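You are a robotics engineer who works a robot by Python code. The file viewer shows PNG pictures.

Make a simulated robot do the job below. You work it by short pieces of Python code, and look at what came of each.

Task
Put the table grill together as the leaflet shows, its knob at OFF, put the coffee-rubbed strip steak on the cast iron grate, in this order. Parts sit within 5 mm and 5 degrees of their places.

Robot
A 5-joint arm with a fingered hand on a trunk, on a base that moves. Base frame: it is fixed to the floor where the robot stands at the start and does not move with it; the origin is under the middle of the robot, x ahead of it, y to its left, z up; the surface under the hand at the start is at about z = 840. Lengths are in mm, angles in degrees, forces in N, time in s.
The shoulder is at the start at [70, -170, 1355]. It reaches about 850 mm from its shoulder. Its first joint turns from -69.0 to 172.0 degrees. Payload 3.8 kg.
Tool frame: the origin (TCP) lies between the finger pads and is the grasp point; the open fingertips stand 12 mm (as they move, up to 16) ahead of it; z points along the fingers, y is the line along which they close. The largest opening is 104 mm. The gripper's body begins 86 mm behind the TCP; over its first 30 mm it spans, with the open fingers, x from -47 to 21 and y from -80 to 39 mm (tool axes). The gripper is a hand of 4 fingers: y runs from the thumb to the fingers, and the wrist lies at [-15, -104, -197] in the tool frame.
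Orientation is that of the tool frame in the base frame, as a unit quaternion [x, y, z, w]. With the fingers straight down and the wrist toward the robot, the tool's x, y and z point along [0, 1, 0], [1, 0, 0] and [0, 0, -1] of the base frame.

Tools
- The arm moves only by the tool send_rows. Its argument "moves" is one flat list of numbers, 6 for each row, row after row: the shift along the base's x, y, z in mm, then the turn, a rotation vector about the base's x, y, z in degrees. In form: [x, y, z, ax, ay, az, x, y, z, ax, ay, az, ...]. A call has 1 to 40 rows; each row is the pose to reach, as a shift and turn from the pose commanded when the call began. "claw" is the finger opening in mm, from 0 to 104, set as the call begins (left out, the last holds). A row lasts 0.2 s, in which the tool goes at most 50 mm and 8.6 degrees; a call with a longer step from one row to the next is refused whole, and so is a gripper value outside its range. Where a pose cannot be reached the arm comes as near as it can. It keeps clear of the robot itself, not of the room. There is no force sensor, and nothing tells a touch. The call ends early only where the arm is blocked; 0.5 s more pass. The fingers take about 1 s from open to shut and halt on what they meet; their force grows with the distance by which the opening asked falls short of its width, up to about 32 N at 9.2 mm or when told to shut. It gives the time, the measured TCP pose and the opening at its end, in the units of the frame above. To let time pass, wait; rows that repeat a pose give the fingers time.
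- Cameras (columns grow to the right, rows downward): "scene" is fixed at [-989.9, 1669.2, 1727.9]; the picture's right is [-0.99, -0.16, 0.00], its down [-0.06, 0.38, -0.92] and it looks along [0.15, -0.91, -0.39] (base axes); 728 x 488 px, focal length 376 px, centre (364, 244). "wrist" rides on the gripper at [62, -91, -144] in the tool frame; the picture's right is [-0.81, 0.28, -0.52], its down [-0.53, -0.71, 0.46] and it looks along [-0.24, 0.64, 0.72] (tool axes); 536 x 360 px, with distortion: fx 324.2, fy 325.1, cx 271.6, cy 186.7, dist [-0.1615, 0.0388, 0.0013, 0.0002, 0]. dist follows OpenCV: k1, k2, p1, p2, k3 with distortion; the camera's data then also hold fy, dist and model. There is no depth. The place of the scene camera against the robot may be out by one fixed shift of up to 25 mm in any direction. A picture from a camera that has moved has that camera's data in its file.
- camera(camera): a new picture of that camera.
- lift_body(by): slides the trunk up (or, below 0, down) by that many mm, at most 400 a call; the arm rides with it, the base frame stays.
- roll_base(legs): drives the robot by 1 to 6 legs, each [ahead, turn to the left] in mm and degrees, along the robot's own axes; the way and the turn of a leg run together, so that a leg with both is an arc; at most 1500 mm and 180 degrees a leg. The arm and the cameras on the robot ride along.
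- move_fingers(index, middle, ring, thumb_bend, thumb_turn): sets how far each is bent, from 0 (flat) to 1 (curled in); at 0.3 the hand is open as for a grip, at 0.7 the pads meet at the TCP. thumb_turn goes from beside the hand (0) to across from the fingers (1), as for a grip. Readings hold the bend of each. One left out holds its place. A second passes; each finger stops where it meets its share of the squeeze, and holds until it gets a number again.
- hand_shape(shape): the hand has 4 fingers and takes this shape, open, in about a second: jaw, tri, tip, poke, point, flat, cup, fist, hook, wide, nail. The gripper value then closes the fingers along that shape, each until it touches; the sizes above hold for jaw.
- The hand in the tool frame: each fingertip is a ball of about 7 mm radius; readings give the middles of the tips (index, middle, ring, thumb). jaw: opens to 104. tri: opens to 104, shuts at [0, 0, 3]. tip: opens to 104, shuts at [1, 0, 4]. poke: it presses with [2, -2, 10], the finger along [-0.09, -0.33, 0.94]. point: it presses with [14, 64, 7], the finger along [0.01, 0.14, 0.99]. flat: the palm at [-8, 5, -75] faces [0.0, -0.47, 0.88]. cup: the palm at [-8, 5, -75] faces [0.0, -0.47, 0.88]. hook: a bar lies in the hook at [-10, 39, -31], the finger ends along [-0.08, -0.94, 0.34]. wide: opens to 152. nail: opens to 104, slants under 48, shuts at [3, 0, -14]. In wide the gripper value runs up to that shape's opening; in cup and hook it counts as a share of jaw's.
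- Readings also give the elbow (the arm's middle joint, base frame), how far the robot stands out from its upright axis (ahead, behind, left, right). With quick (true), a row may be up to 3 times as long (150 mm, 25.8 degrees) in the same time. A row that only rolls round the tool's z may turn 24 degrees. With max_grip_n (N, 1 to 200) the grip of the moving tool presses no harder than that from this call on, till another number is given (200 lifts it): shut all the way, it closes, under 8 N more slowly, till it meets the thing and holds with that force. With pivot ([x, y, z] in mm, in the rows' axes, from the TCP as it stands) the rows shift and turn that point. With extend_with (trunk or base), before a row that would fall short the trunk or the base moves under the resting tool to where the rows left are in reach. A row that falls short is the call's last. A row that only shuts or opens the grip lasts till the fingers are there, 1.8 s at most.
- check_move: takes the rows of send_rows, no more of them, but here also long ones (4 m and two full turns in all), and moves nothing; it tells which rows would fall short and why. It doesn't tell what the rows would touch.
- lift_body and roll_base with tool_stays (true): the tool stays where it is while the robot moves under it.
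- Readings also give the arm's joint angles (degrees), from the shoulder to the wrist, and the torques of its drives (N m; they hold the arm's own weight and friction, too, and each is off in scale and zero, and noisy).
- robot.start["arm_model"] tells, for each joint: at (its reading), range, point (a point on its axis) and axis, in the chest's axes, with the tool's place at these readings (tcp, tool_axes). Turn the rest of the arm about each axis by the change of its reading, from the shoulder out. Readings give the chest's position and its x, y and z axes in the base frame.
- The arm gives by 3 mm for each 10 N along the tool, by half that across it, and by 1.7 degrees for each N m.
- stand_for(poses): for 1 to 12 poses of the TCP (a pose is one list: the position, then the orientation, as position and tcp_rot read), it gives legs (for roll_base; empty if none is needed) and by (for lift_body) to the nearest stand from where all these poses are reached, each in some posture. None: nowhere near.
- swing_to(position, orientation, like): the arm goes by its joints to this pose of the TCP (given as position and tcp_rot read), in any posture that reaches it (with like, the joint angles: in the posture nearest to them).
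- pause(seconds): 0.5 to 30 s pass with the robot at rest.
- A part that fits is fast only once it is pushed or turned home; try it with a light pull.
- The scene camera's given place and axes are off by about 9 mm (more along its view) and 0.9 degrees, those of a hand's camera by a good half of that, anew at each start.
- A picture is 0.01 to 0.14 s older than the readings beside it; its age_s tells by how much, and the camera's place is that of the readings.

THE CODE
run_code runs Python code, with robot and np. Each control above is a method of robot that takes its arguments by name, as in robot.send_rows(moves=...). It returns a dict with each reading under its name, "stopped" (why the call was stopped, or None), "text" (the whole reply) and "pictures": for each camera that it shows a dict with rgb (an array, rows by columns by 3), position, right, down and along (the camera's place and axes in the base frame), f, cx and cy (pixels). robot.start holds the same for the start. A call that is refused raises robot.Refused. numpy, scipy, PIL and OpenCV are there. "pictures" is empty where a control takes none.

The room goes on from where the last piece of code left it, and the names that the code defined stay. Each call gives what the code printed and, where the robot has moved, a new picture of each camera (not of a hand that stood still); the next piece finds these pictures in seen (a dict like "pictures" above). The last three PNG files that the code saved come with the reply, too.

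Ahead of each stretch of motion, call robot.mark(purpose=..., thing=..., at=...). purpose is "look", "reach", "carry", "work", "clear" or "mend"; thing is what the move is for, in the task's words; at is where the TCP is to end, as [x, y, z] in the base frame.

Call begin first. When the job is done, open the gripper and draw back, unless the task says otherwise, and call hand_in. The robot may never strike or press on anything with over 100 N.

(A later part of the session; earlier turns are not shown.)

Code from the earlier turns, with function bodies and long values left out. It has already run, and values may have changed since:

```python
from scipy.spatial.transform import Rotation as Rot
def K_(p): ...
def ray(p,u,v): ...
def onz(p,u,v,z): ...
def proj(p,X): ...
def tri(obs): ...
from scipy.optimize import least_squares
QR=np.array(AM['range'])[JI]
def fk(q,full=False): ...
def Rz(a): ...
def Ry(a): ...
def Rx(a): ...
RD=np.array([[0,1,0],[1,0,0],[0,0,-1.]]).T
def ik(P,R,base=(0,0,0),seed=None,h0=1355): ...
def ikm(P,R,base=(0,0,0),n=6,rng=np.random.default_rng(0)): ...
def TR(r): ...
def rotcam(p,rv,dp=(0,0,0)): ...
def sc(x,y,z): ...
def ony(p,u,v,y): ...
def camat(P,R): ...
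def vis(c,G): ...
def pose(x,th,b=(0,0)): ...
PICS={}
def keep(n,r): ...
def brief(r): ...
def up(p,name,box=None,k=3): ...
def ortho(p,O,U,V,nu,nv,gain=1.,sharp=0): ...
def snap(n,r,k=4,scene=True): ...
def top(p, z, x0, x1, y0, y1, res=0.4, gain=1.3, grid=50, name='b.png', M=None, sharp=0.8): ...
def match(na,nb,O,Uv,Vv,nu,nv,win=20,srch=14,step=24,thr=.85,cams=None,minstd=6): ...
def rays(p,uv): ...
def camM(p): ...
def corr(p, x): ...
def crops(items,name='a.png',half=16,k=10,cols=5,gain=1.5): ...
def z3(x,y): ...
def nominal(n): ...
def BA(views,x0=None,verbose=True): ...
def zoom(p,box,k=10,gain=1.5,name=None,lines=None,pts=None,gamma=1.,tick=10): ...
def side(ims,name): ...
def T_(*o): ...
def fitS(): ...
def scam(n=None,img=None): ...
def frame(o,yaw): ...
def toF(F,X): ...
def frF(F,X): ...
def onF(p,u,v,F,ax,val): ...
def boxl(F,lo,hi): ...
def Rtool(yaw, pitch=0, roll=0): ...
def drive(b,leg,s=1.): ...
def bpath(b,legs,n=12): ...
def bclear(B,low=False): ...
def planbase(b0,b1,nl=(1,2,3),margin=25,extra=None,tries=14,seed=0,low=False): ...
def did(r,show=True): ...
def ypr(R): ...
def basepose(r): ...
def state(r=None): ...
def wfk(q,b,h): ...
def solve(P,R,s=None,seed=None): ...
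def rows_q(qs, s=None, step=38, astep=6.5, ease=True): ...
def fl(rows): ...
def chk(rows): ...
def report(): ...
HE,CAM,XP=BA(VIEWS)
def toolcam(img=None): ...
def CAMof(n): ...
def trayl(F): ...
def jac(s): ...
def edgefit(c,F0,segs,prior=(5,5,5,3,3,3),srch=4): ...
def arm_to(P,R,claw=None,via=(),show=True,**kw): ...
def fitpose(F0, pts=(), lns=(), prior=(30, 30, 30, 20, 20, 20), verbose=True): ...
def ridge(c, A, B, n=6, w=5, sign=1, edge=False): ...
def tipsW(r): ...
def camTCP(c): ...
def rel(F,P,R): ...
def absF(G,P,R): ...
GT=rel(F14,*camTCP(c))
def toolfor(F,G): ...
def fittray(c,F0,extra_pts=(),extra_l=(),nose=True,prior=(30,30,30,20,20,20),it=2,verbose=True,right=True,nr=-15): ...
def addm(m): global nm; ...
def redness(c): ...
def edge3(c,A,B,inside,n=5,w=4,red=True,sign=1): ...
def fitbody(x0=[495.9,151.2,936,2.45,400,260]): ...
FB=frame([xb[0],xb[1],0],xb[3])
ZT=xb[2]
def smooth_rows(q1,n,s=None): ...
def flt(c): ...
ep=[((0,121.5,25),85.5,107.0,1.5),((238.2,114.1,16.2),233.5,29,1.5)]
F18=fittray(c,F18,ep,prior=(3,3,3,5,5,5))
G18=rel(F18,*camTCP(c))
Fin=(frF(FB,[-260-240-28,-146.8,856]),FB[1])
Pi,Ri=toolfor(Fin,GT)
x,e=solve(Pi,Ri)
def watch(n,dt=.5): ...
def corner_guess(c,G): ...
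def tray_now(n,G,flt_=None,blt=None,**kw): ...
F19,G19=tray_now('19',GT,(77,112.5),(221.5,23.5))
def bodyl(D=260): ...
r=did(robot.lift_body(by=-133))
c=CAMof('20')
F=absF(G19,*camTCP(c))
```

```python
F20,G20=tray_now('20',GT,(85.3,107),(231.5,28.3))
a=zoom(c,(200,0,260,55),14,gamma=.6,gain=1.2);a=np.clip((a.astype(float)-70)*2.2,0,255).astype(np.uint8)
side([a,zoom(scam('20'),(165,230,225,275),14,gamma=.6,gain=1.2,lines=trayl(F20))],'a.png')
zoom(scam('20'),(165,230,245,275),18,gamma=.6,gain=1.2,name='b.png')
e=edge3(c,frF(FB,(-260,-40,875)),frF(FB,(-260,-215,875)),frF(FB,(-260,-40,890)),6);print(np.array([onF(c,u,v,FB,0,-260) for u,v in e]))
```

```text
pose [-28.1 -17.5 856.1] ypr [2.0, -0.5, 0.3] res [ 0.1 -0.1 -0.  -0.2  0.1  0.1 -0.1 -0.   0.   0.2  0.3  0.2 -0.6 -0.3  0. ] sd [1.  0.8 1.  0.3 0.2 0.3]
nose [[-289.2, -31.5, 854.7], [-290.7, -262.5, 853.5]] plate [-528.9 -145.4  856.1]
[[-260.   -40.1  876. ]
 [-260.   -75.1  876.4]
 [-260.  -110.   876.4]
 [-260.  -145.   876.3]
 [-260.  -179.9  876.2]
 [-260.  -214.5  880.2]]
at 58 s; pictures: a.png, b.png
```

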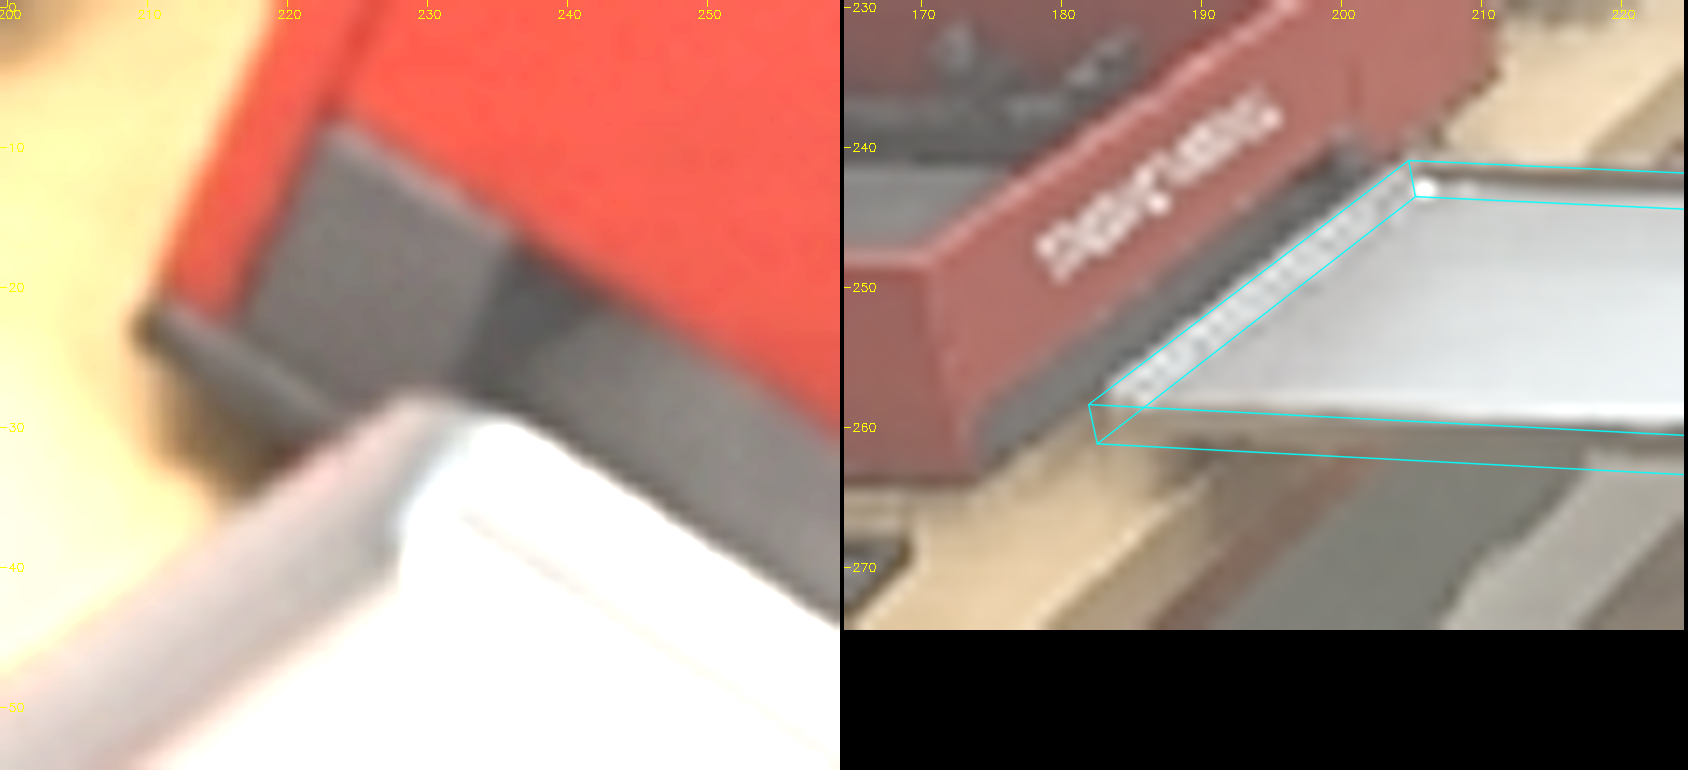

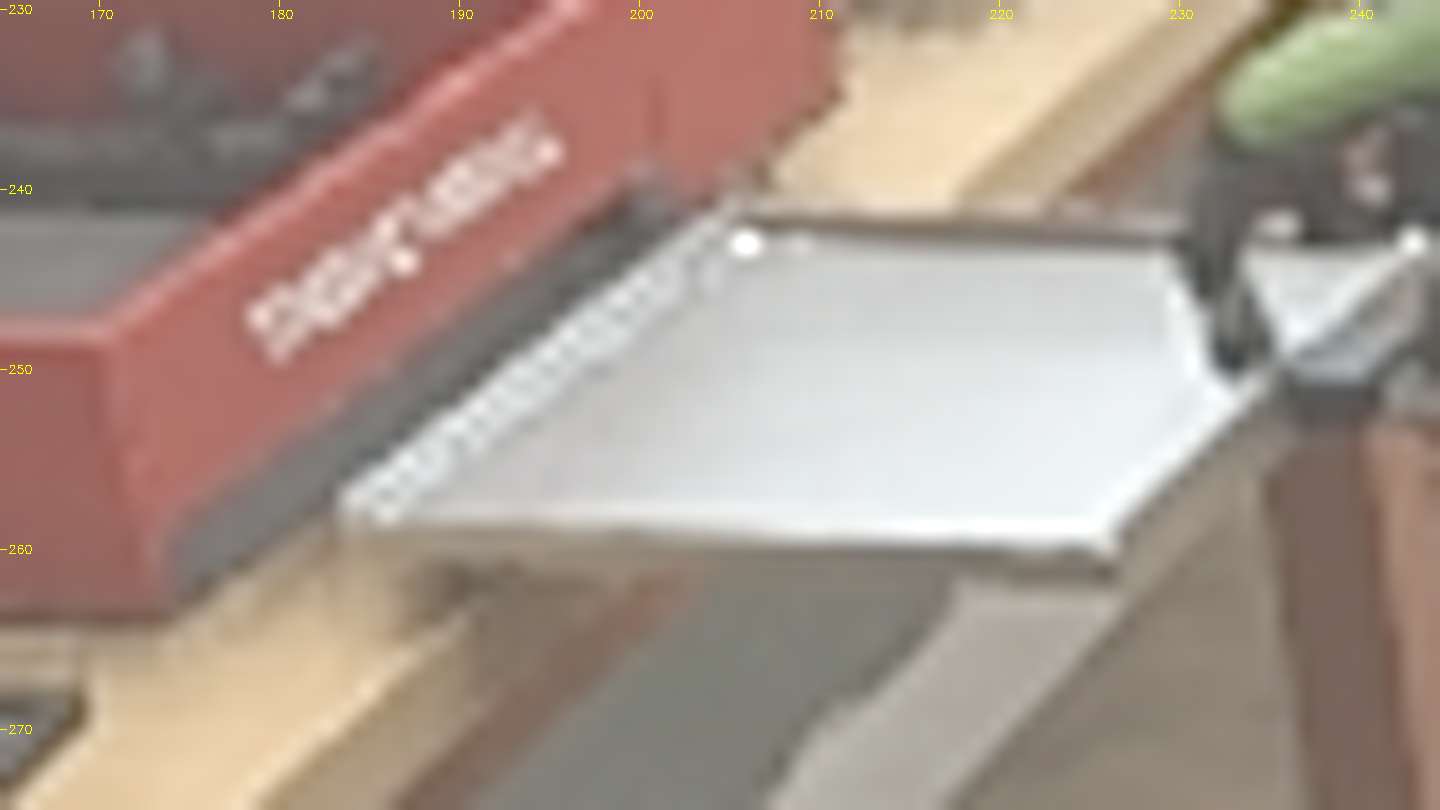

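```python
robot.mark(purpose='work',thing='drip tray',at=[125,-13,875])
r=did(robot.lift_body(by=3))
r=did(robot.roll_base(legs=[[23,0]]));print(r['fingertips'])
w=snap('21',r);c=CAMof('21')
zoom(c,(180,0,360,125),8,gamma=.6,gain=1.2,lines=bodyl()[6:18],name='b.png');
F=absF(G20,*camTCP(c));zoom(c,(30,0,410,340),3,gamma=.8,gain=1.3,lines=trayl(F),tick=20,name='a.png');
```

```text
None t 58.7 P [-42.0, -22.3, 878.7] w 23.5 q [-44.5, 89.1, 105.5, -11.7, 91.3] base [-487.4, 384.1, 3.4] h 1278.1 ypr [3.7, 8.5, 4.4]
None t 59.4 P [-12.8, -18.7, 877.0] w 23.4 q [-44.5, 89.1, 105.5, -11.7, 91.3] base [-459.0, 389.1, 3.3] h 1277.1 ypr [3.9, 8.3, 4.3]
[[8.1, 19.9, 4.0], [-9.3, 20.5, 4.0], [-24.9, -4.2, -65.2], [-0.7, -21.0, 2.9]]
at 59 s; pictures: scene, wrist, b.png, a.png
```

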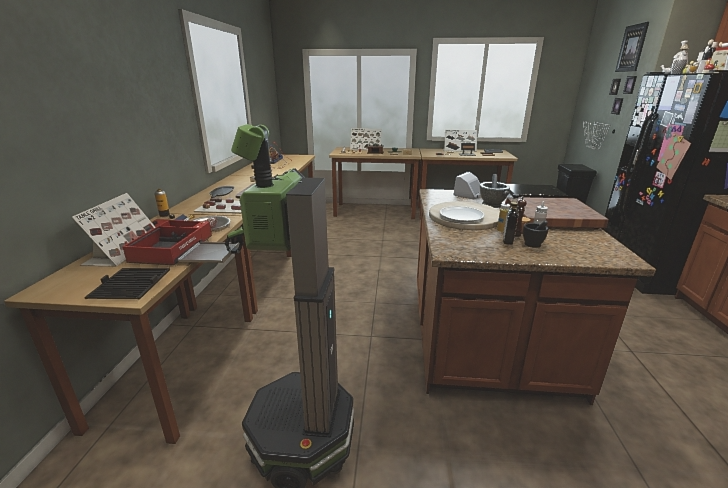

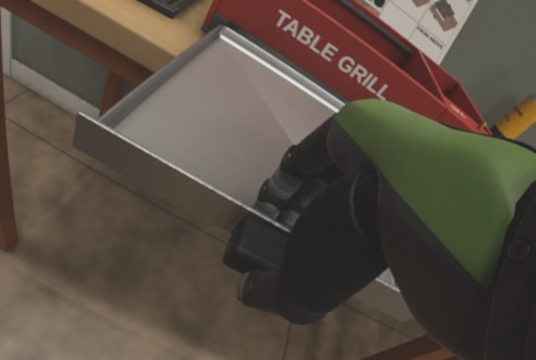

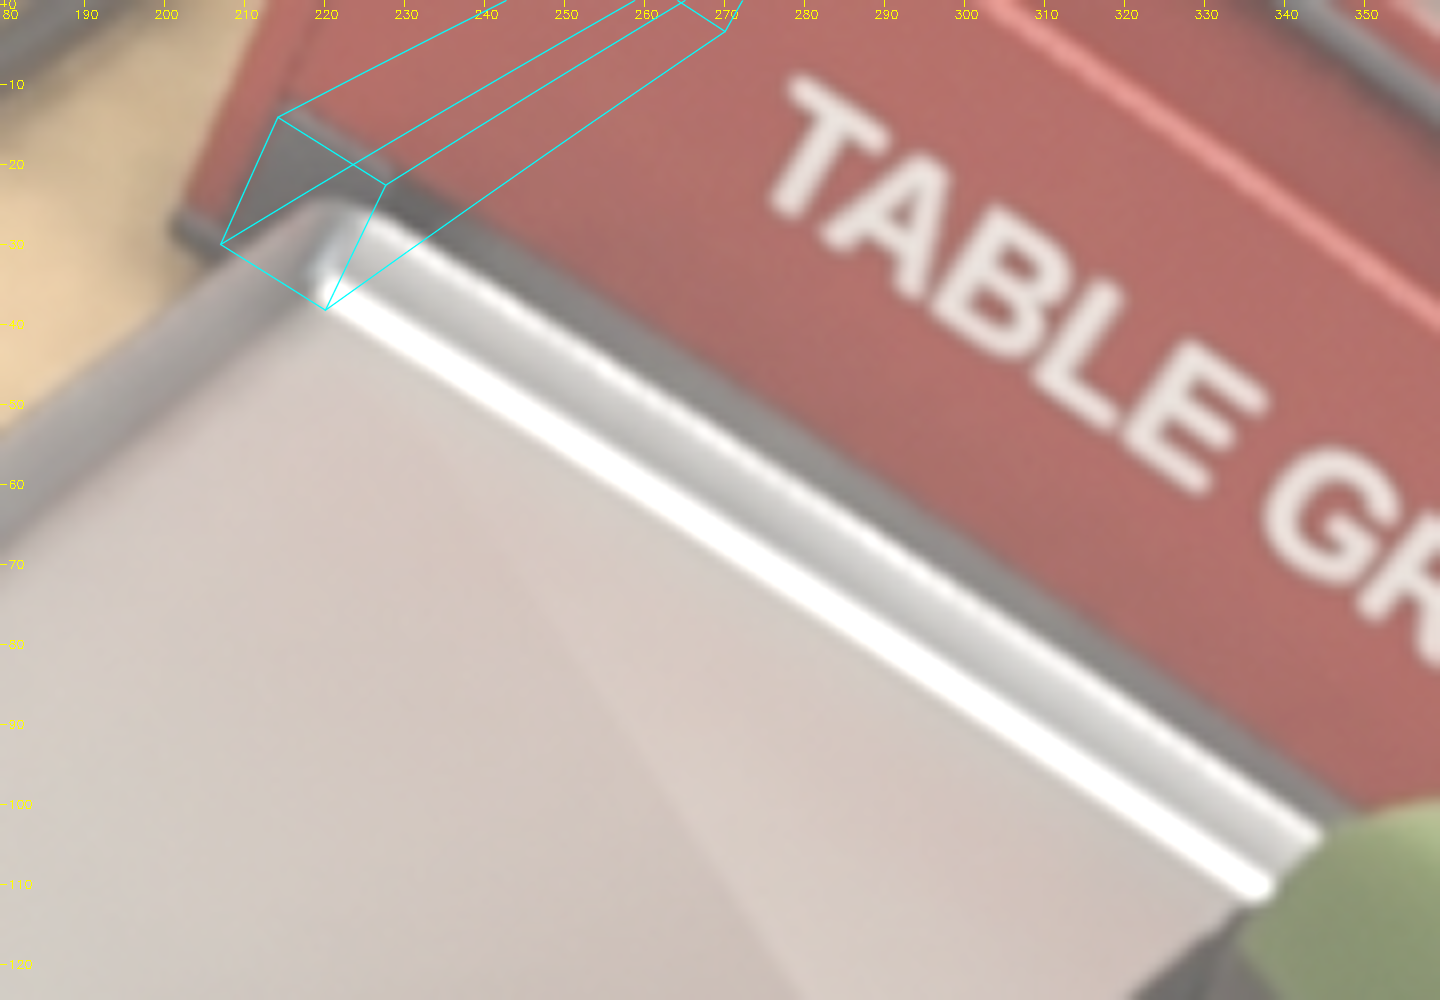

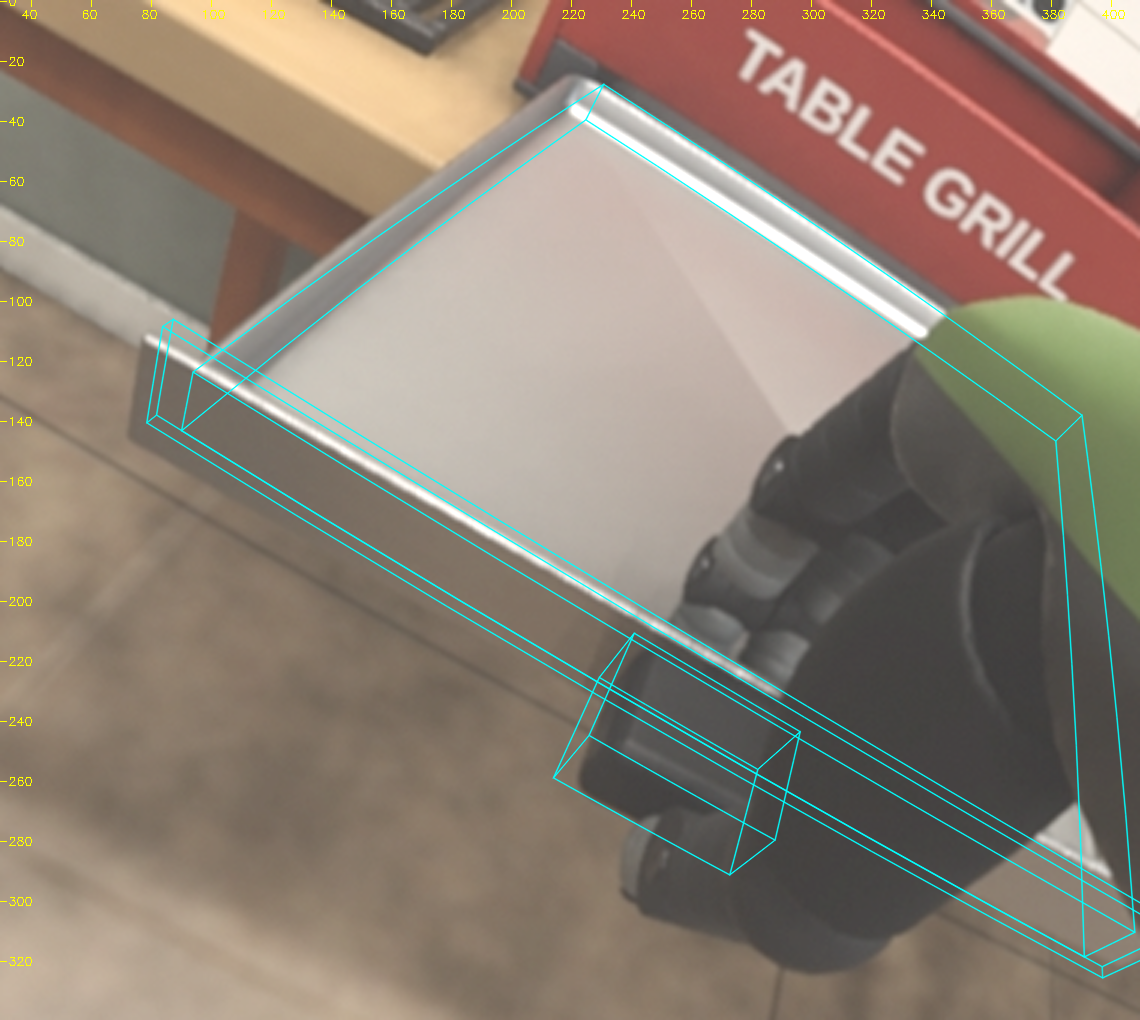

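```python
F21,G21=tray_now('21',G19,(77.5,111.7),(222,24))
e=edge3(c,frF(FB,(-260,-40,875)),frF(FB,(-260,-180,875)),frF(FB,(-260,-40,890)),5);print(np.array([onF(c,u,v,FB,0,-260) for u,v in e]))
print(onF(c,228.7,21.5,FB,0,-260),onF(c,201,27.7,FB,0,-260),onF(CAM['20'],236.7,16.3,FB,0,-260),onF(CAM['20'],209.5,22.7,FB,0,-260),onF(CAM['20'],216,23,FB,0,-260))
r=watch(2,.5)
```

```text
pose [  0.6 -16.  859. ] ypr [4.6, -0.9, 0.1] res [ 0.3 -0.5 -0.4  0.4  0.  -0.1 -0.1 -0.5  0.3  0.4  0.3  0.2 -0.4 -0.1 -0. ] sd [0.9 0.8 1.  0.3 0.2 0.3]
nose [[-265.8, -20.6, 855.6], [-257.0, -251.4, 855.2]] plate [-500.2 -145.1  859. ]
[[-260.   -40.3  878.1]
 [-260.   -75.2  878.7]
 [-260.  -110.   878.7]
 [-260.  -144.9  878.4]
 [-260.  -179.8  878.6]]
[-260.   -26.5  876.8] [-260.    -0.4  852.5] [-260.   -26.5  875.7] [-260.     0.3  850.3] [-260.    -7.3  854.4]
[np.float64(29.68), np.float64(29.64)]
at 60 s; pictures: scene, wrist
```

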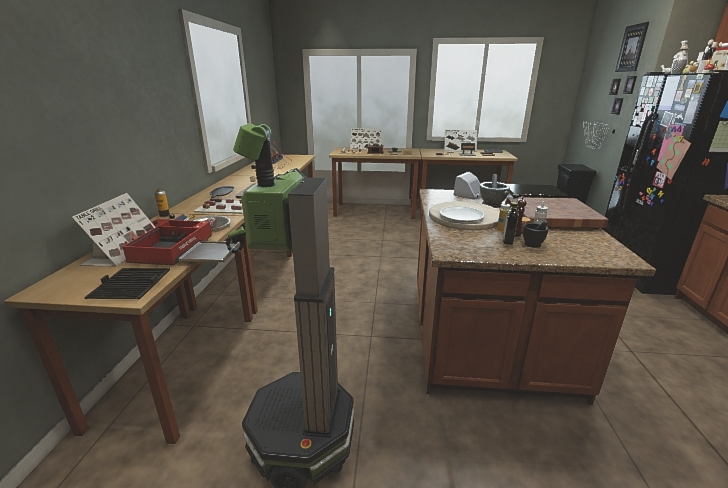

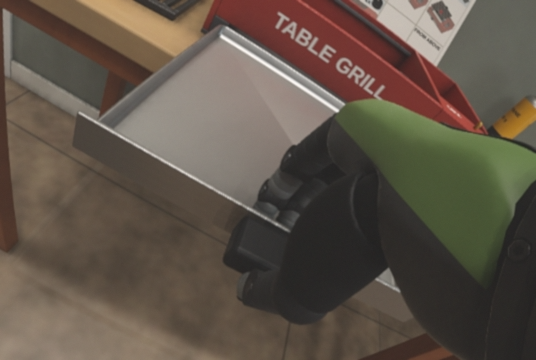

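```python
w=snap('22',r);c=CAMof('22');print(r['position'],ypr(TR(r)[1]),camTCP(c)[0],ypr(camTCP(c)[1]))
F22,G22=tray_now('22',G21,(77.8,111.5),(222.3,24.3))
def slot_top(c,v0=-40,v1=-180):
    e=edge3(c,frF(FB,(-260,v0,876)),frF(FB,(-260,v1,876)),frF(FB,(-260,v0,890)),5);return np.array([onF(c,u,v,FB,0,-260) for u,v in e])[:,2]
print(slot_top(c))
zoom(c,(180,0,360,125),8,gamma=.6,gain=1.2,name='b.png');zoom(scam('22'),(160,230,240,275),18,gamma=.6,gain=1.2,name='a.png');
```

```text
[-18.9, -19.4, 878.7] [3.7, 8.5, 4.4] [-19.  -19.1 878.5] [3.7, 8.5, 4.3]
pose [ -5.  -16.1 861.6] ypr [4.4, -0.6, 0.1] res [ 0.1 -0.1 -0.3  0.2  0.1  0.1 -0.1 -0.2  0.1  0.3  0.3  0.2 -0.6 -0.1 -0. ] sd [0.9 0.8 0.9 0.3 0.2 0.3]
nose [[-271.0, -21.2, 859.3], [-263.0, -252.1, 859.1]] plate [-505.8 -145.   861.6]
[877.4 877.8 877.8 877.9 877.9]
at 60 s; pictures: b.png, a.png
```

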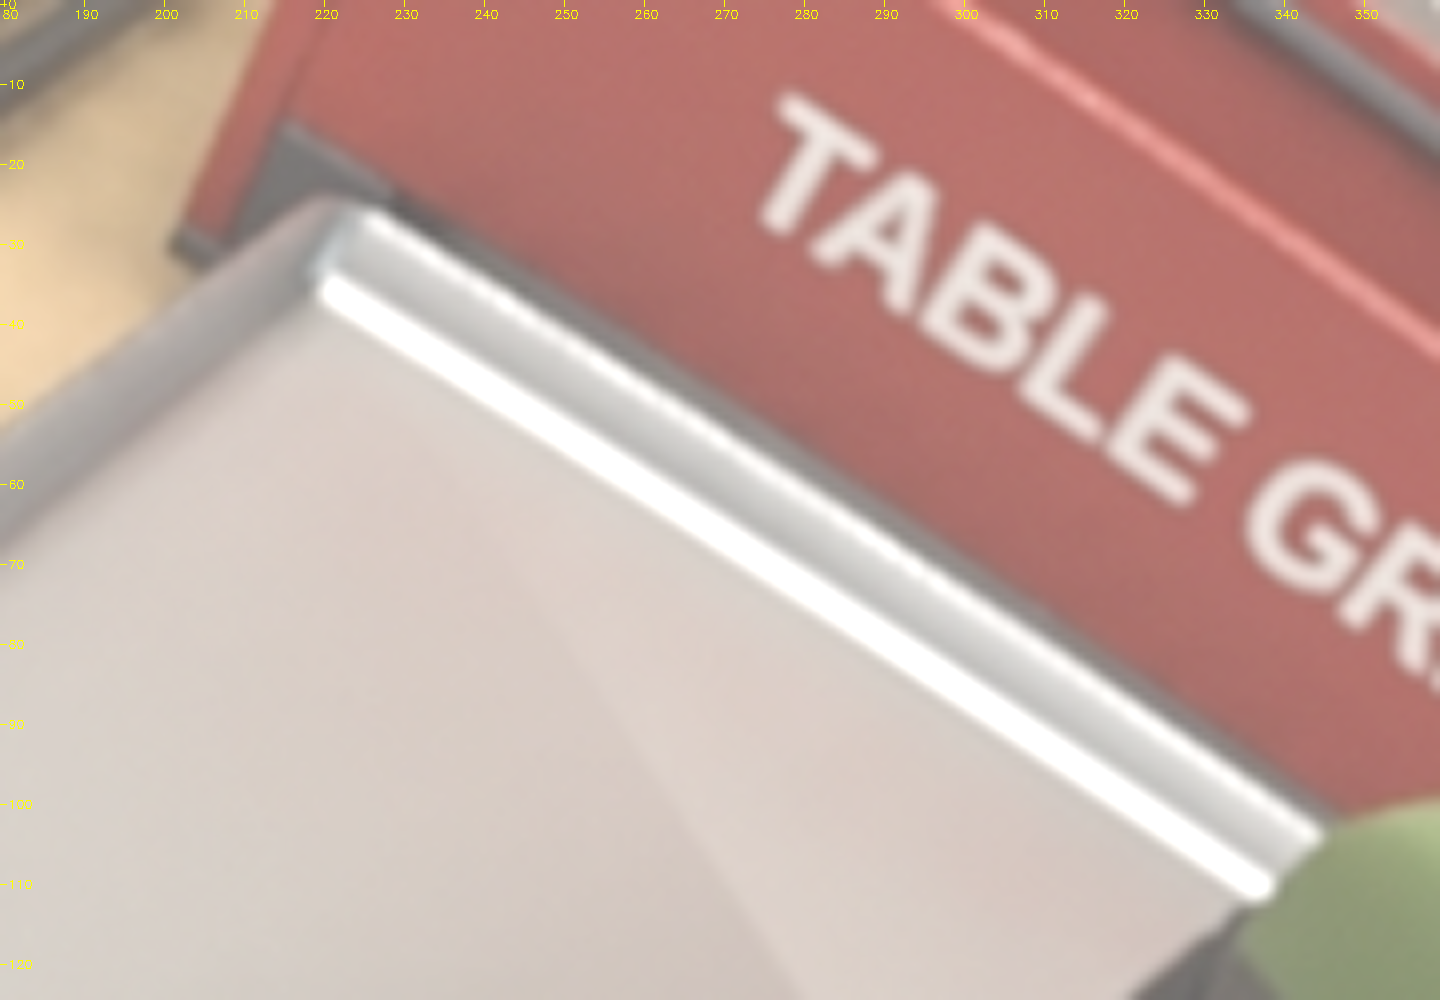

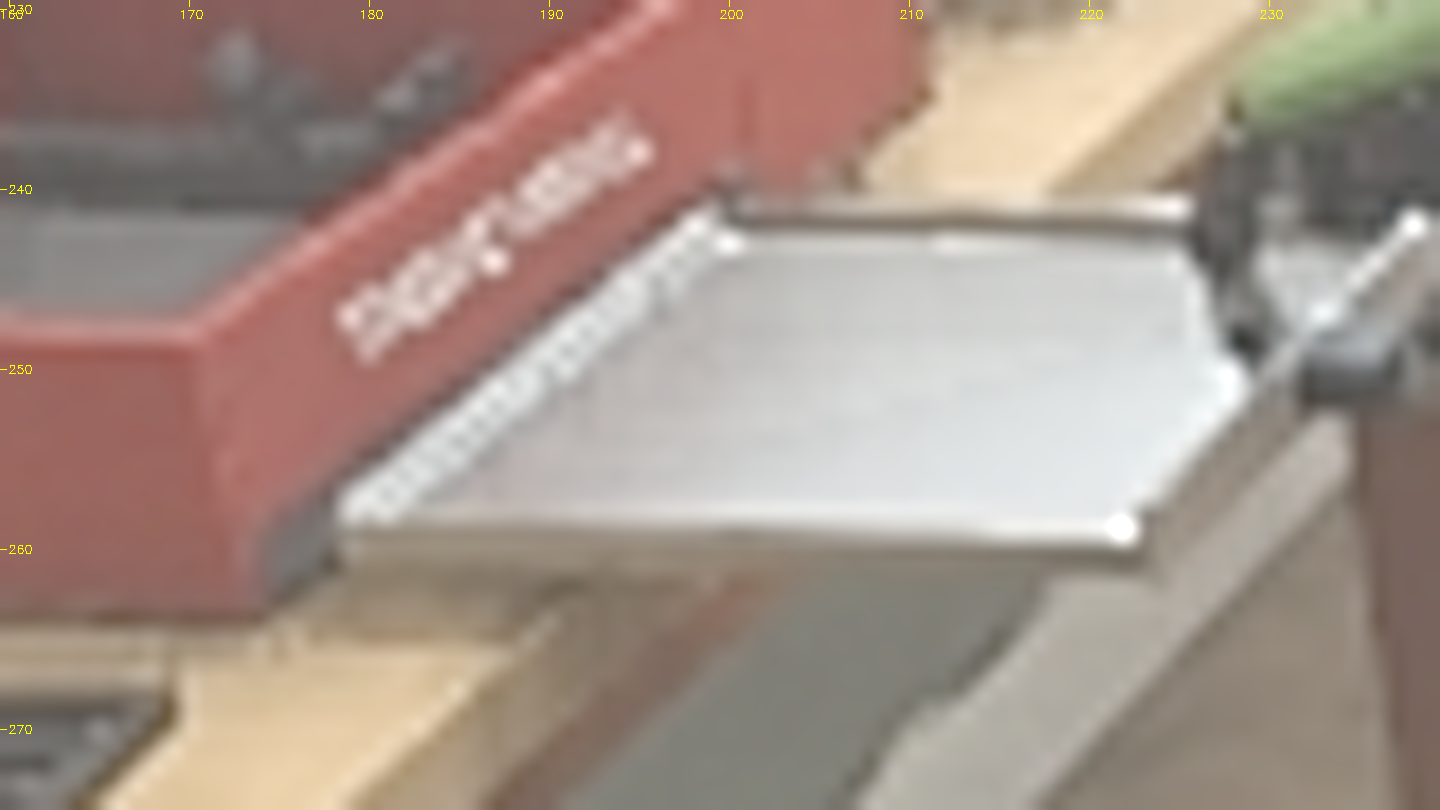

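```python
def solve5(res,s=None):
    s=s or state()
    def f(q):
        p,m=wfk(q,s['b'],s['h']);return res(p+s['dP'],s['dR']@m)
    r=least_squares(f,s['q'],bounds=(QR[:,0],QR[:,1]));p,m=wfk(r.x,s['b'],s['h']);return r.x,p+s['dP'],s['dR']@m,r.fun
def nose_move(G,d,dyaw,droll=0):
    s=state();F0=absF(G,s['P'],s['R']);n0=frF(F0,(239,0,0));y0=ypr(F0[1]@RD)
    def ang(F): return Rot.from_matrix(F[1]).as_euler('ZYX',degrees=True)
    a0=ang(F0)
    def res(P,R):
        F=absF(G,P,R);a=ang(F);return np.r_[frF(F,(239,0,0))-n0-FB[1]@np.array(d,float),(a[0]-a0[0]-dyaw)*4,(a[2]-a0[2]-droll)*4]
    q,P,R,e=solve5(res,s);F=absF(G,P,R);print('dq',q-s['q'],'plate',toF(FB,F[0]),ypr(F[1]@RD),e);return q
q=nose_move(G22,(3,-9,-.5),-1.7)
r=did(robot.send_rows(moves=fl(smooth_rows(q,6))))
w=snap('23',r,scene=False);c=CAMof('23');crops([('23',78,111.5),('23',222.3,24.3)],'a.png')
zoom(c,(180,0,360,125),8,gamma=.6,gain=1.2,name='b.png');print(flt(c),slot_top(c))
```

```text
dq [-0.7  2.3  0.5 -1.7  3.5] plate [-502.8 -147.2  865.2] [2.7, -1.5, 0.1] [ 0.  0. -0.  0. -0.]
None t 61.8 P [-14.9, -20.4, 881.7] w 23.4 q [-45.3, 91.2, 105.9, -13.3, 94.8] base [-459.2, 389.0, 3.3] h 1277.8 ypr [2.0, 7.5, 4.4]
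[[98.8, 124.0], [200.3, 181.5]] [877.4 878.  877.9 878.  878.1]
at 62 s; pictures: scene, wrist, a.png, b.png
```

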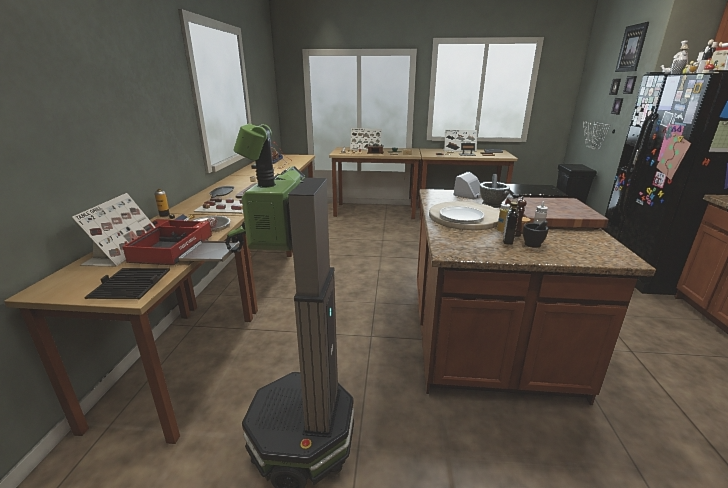

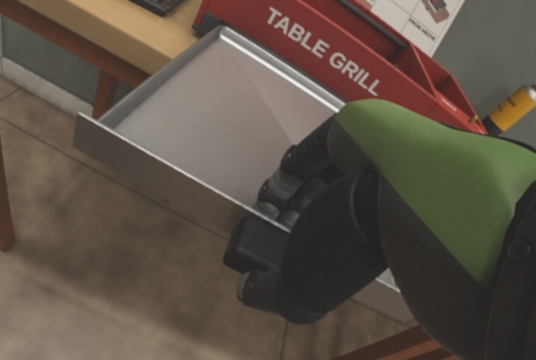

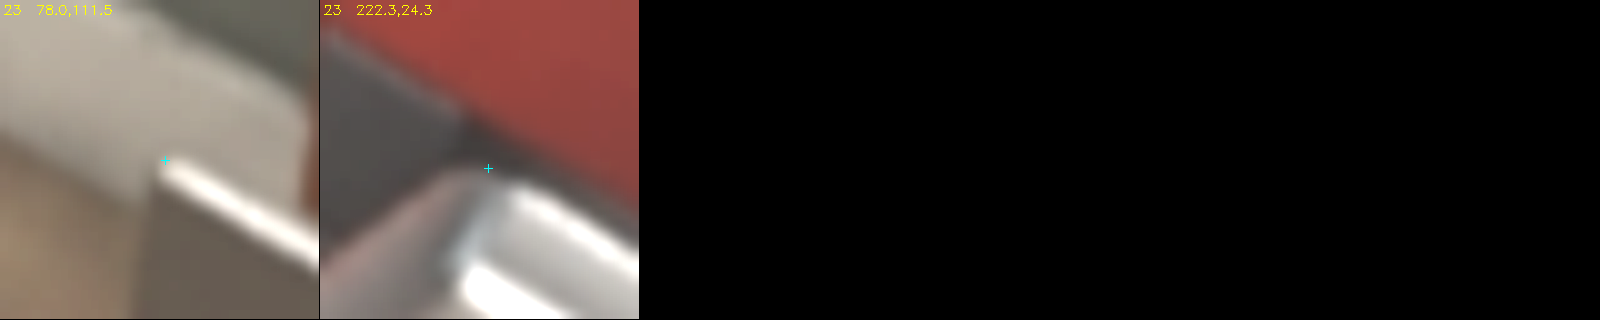

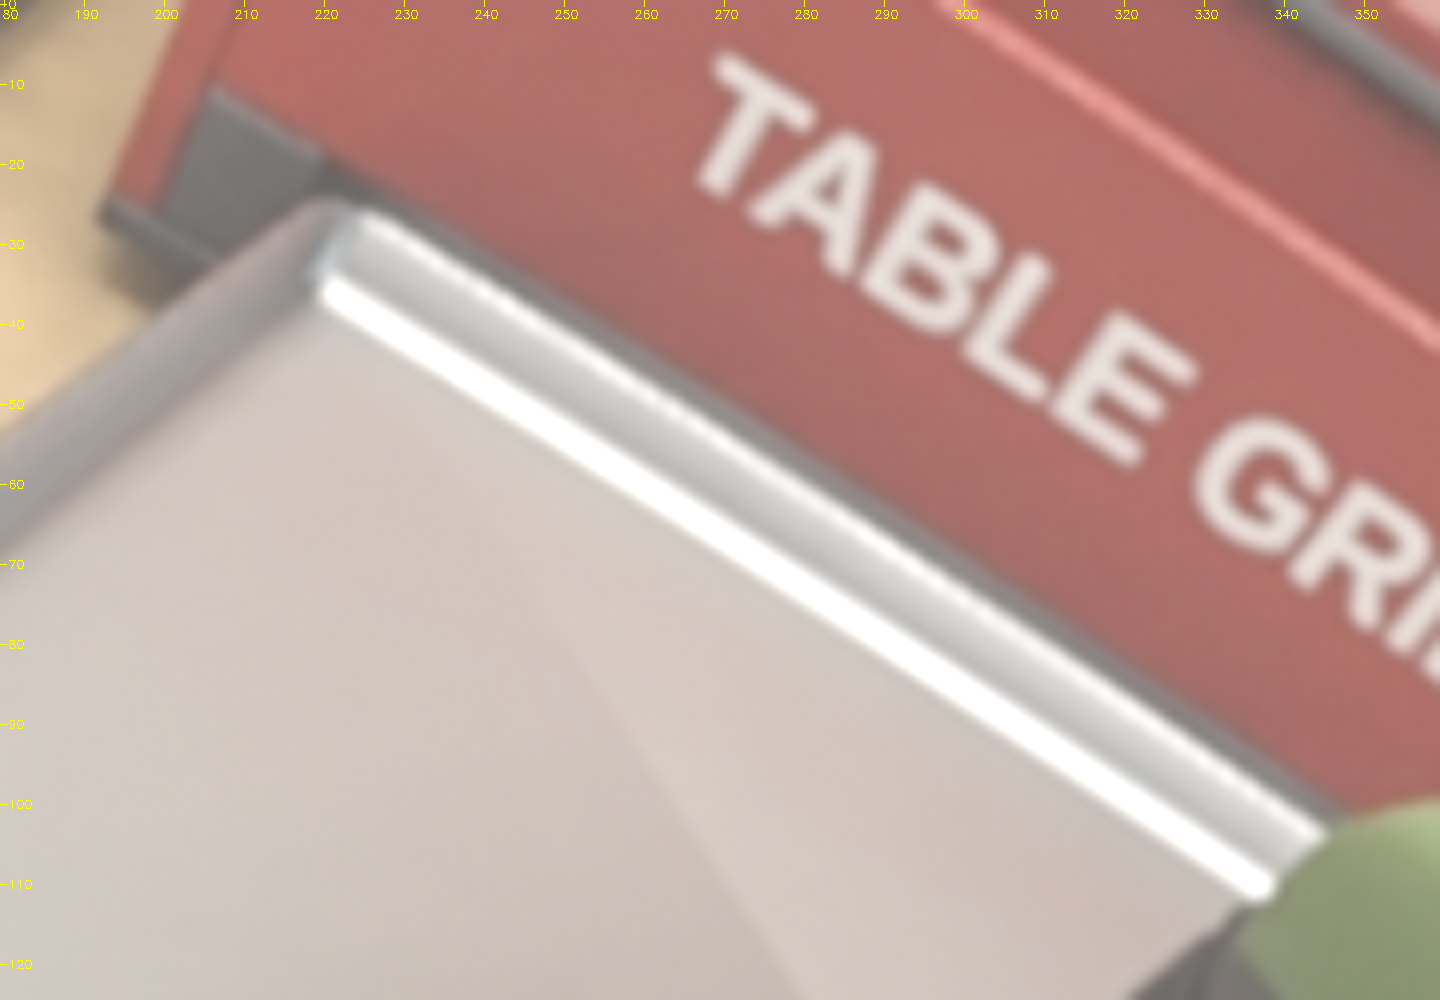

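```python
F23,G23=tray_now('23',G22,(78,111.9),(222.3,24.6))
n=toF(FB,frF(F23,(239,0,0)));print(n)
q=nose_move(G23,(13,-147-n[1],859-n[2]),0)
r=did(robot.send_rows(moves=fl(smooth_rows(q,7))));print(r['fingertips'])
w=snap('24',r,scene=False);c=CAMof('24')
zoom(c,(180,0,360,125),8,gamma=.6,gain=1.2,name='b.png');print(flt(c),slot_top(c))
```

```text
pose [ -2.9 -18.  864.5] ypr [2.6, -1.5, 0.1] res [ 0.1 -0.  -0.3  0.1  0.2  0.1 -0.1 -0.2  0.1  0.3  0.3  0.2 -0.6 -0.1 -0. ] sd [0.9 0.7 1.  0.3 0.2 0.3]
nose [[-265.4, -30.5, 858.4], [-264.5, -261.5, 858.1]] plate [-503.8 -147.   864.5]
[-264.9 -146.   858.2]
dq [-2.4  8.5 -1.1  1.2  8.5] plate [-488.5 -148.   877.2] [2.7, -4.4, 0.1] [ 0. -0. -0. -0. -0.]
None t 63.7 P [-0.9, -20.8, 896.0] w 23.4 q [-47.5, 99.5, 104.9, -12.2, 103.2] base [-459.2, 389.0, 3.3] h 1277.8 ypr [2.0, 4.8, 4.5]
[[8.1, 19.9, 4.0], [-7.9, 20.2, 3.8], [-24.9, -4.2, -65.2], [-0.7, -21.0, 2.9]]
[[97.9, 125.4], [199.9, 182.2]] [877.3 877.6 877.7 878.  877.9]
at 64 s; pictures: scene, wrist, b.png
```

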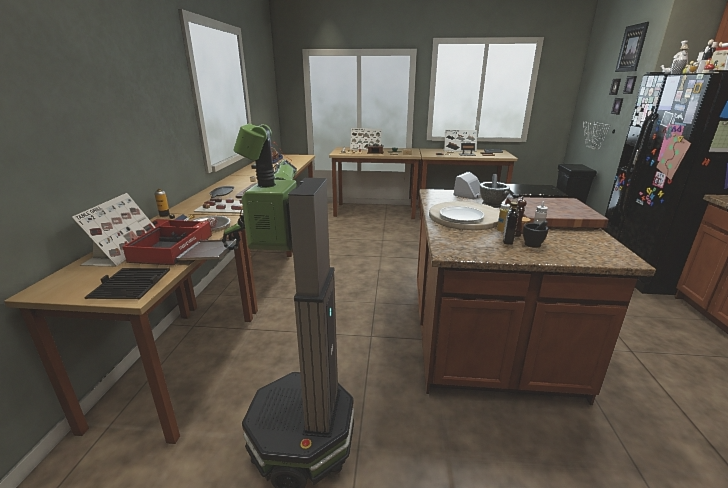

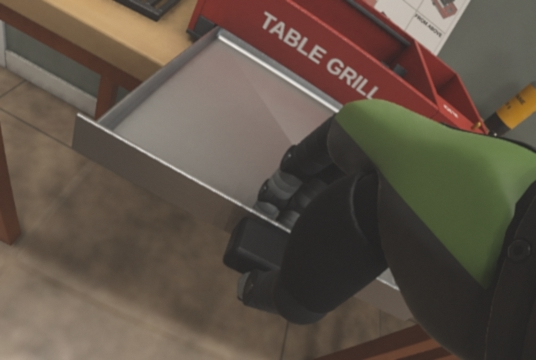

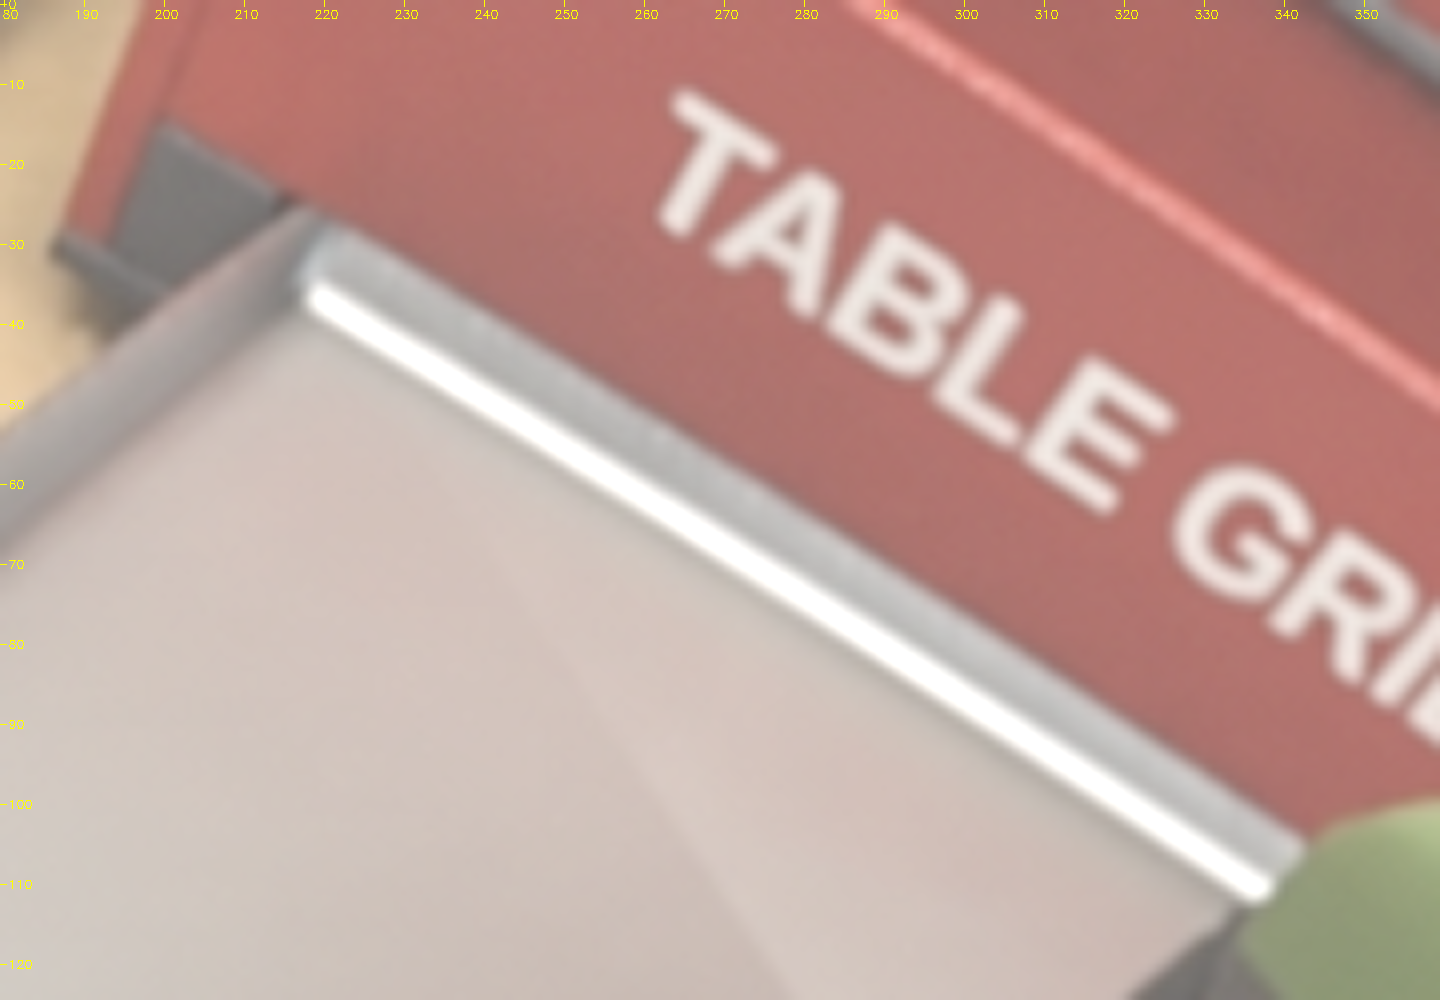

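```python
r=did(robot.lift_body(by=-18));print(r['fingertips'])
r=did(robot.roll_base(legs=[[40,-.15]]));print(r['fingertips'],r['joint torques'])
w=snap('25',r,scene=True);c=CAMof('25')
F=absF(G23,*camTCP(c));zoom(c,(30,0,410,340),3,gamma=.8,gain=1.3,lines=trayl(F)+bodyl()[:6],tick=20,name='a.png');print(flt(c),slot_top(c,-40,-140))
```

```text
None t 64.6 P [-0.4, -20.4, 878.0] w 23.4 q [-47.3, 99.3, 105.0, -12.4, 103.0] base [-459.1, 389.0, 3.3] h 1260.5 ypr [1.8, 5.0, 4.4]
[[8.1, 19.9, 4.0], [-9.1, 20.4, 2.8], [-24.9, -4.2, -65.2], [-1.6, -22.5, 2.2]]
None t 66.1 P [36.4, -20.9, 878.6] w 23.8 q [-47.6, 99.6, 104.9, -12.3, 103.3] base [-424.7, 390.1, 2.9] h 1261.0 ypr [1.7, 5.0, 4.4]
[[9.3, 19.5, 3.8], [-9.1, 20.4, 2.8], [-24.9, -4.2, -65.2], [-1.6, -22.5, 2.2]] [7.09, 10.38, -0.06, 0.45, -0.02, -0.08, 0.06]
[[97.1, 126.8], [199.2, 183.3]] [877.8 879.2 879.2 879.2 879.3]
at 66 s; pictures: scene, wrist, a.png
```

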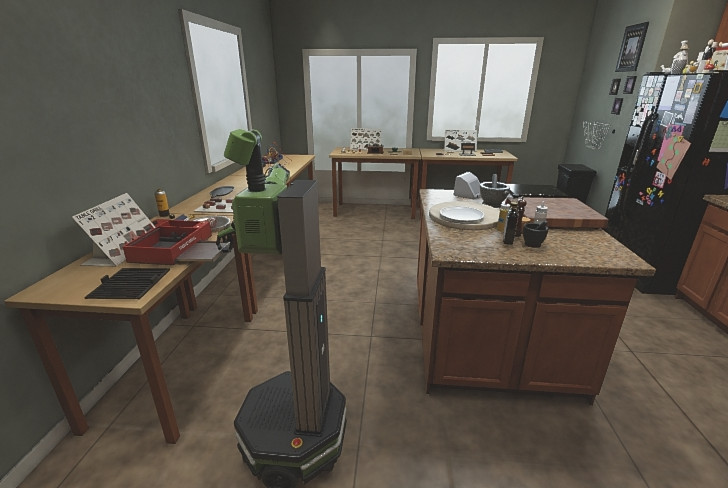

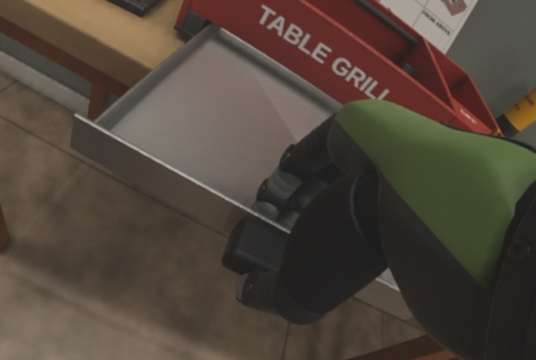

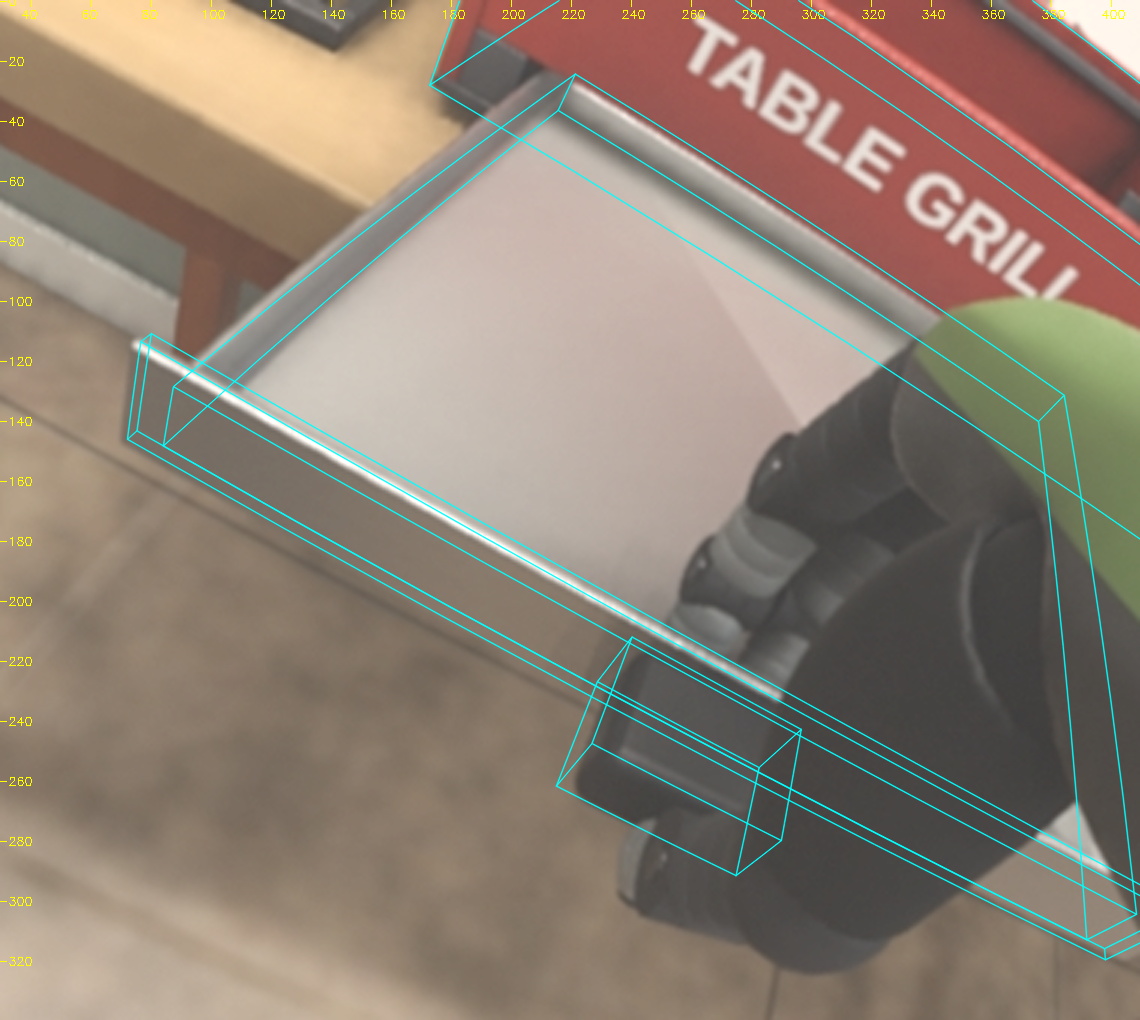

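```python
r=did(robot.roll_base(legs=[[124,0]]));print(r['fingertips'],r['joint torques'])
w=snap('26',r,scene=True);c=CAMof('26')
F=absF(G23,*camTCP(c));print(toF(FB,F[0]));zoom(c,(30,0,450,340),3,gamma=.8,gain=1.3,lines=bodyl()[:6],tick=20,name='a.png')
zoom(scam('26'),(115,205,245,275),11,gamma=.6,gain=1.2,name='b.png');
```

```text
None t 67.9 P [158.3, -12.8, 877.5] w 23.8 q [-47.6, 99.6, 104.9, -12.3, 103.3] base [-305.3, 395.3, 2.9] h 1261.0 ypr [1.8, 4.9, 4.4]
[[9.3, 19.5, 3.8], [-9.1, 20.4, 2.8], [-24.9, -4.2, -65.2], [-1.6, -22.5, 2.2]] [6.94, 10.17, 0.15, 0.5, -0.04, -0.08, 0.04]
[-329.9 -147.6  858.9]
at 68 s; pictures: scene, wrist, a.png, b.png
```

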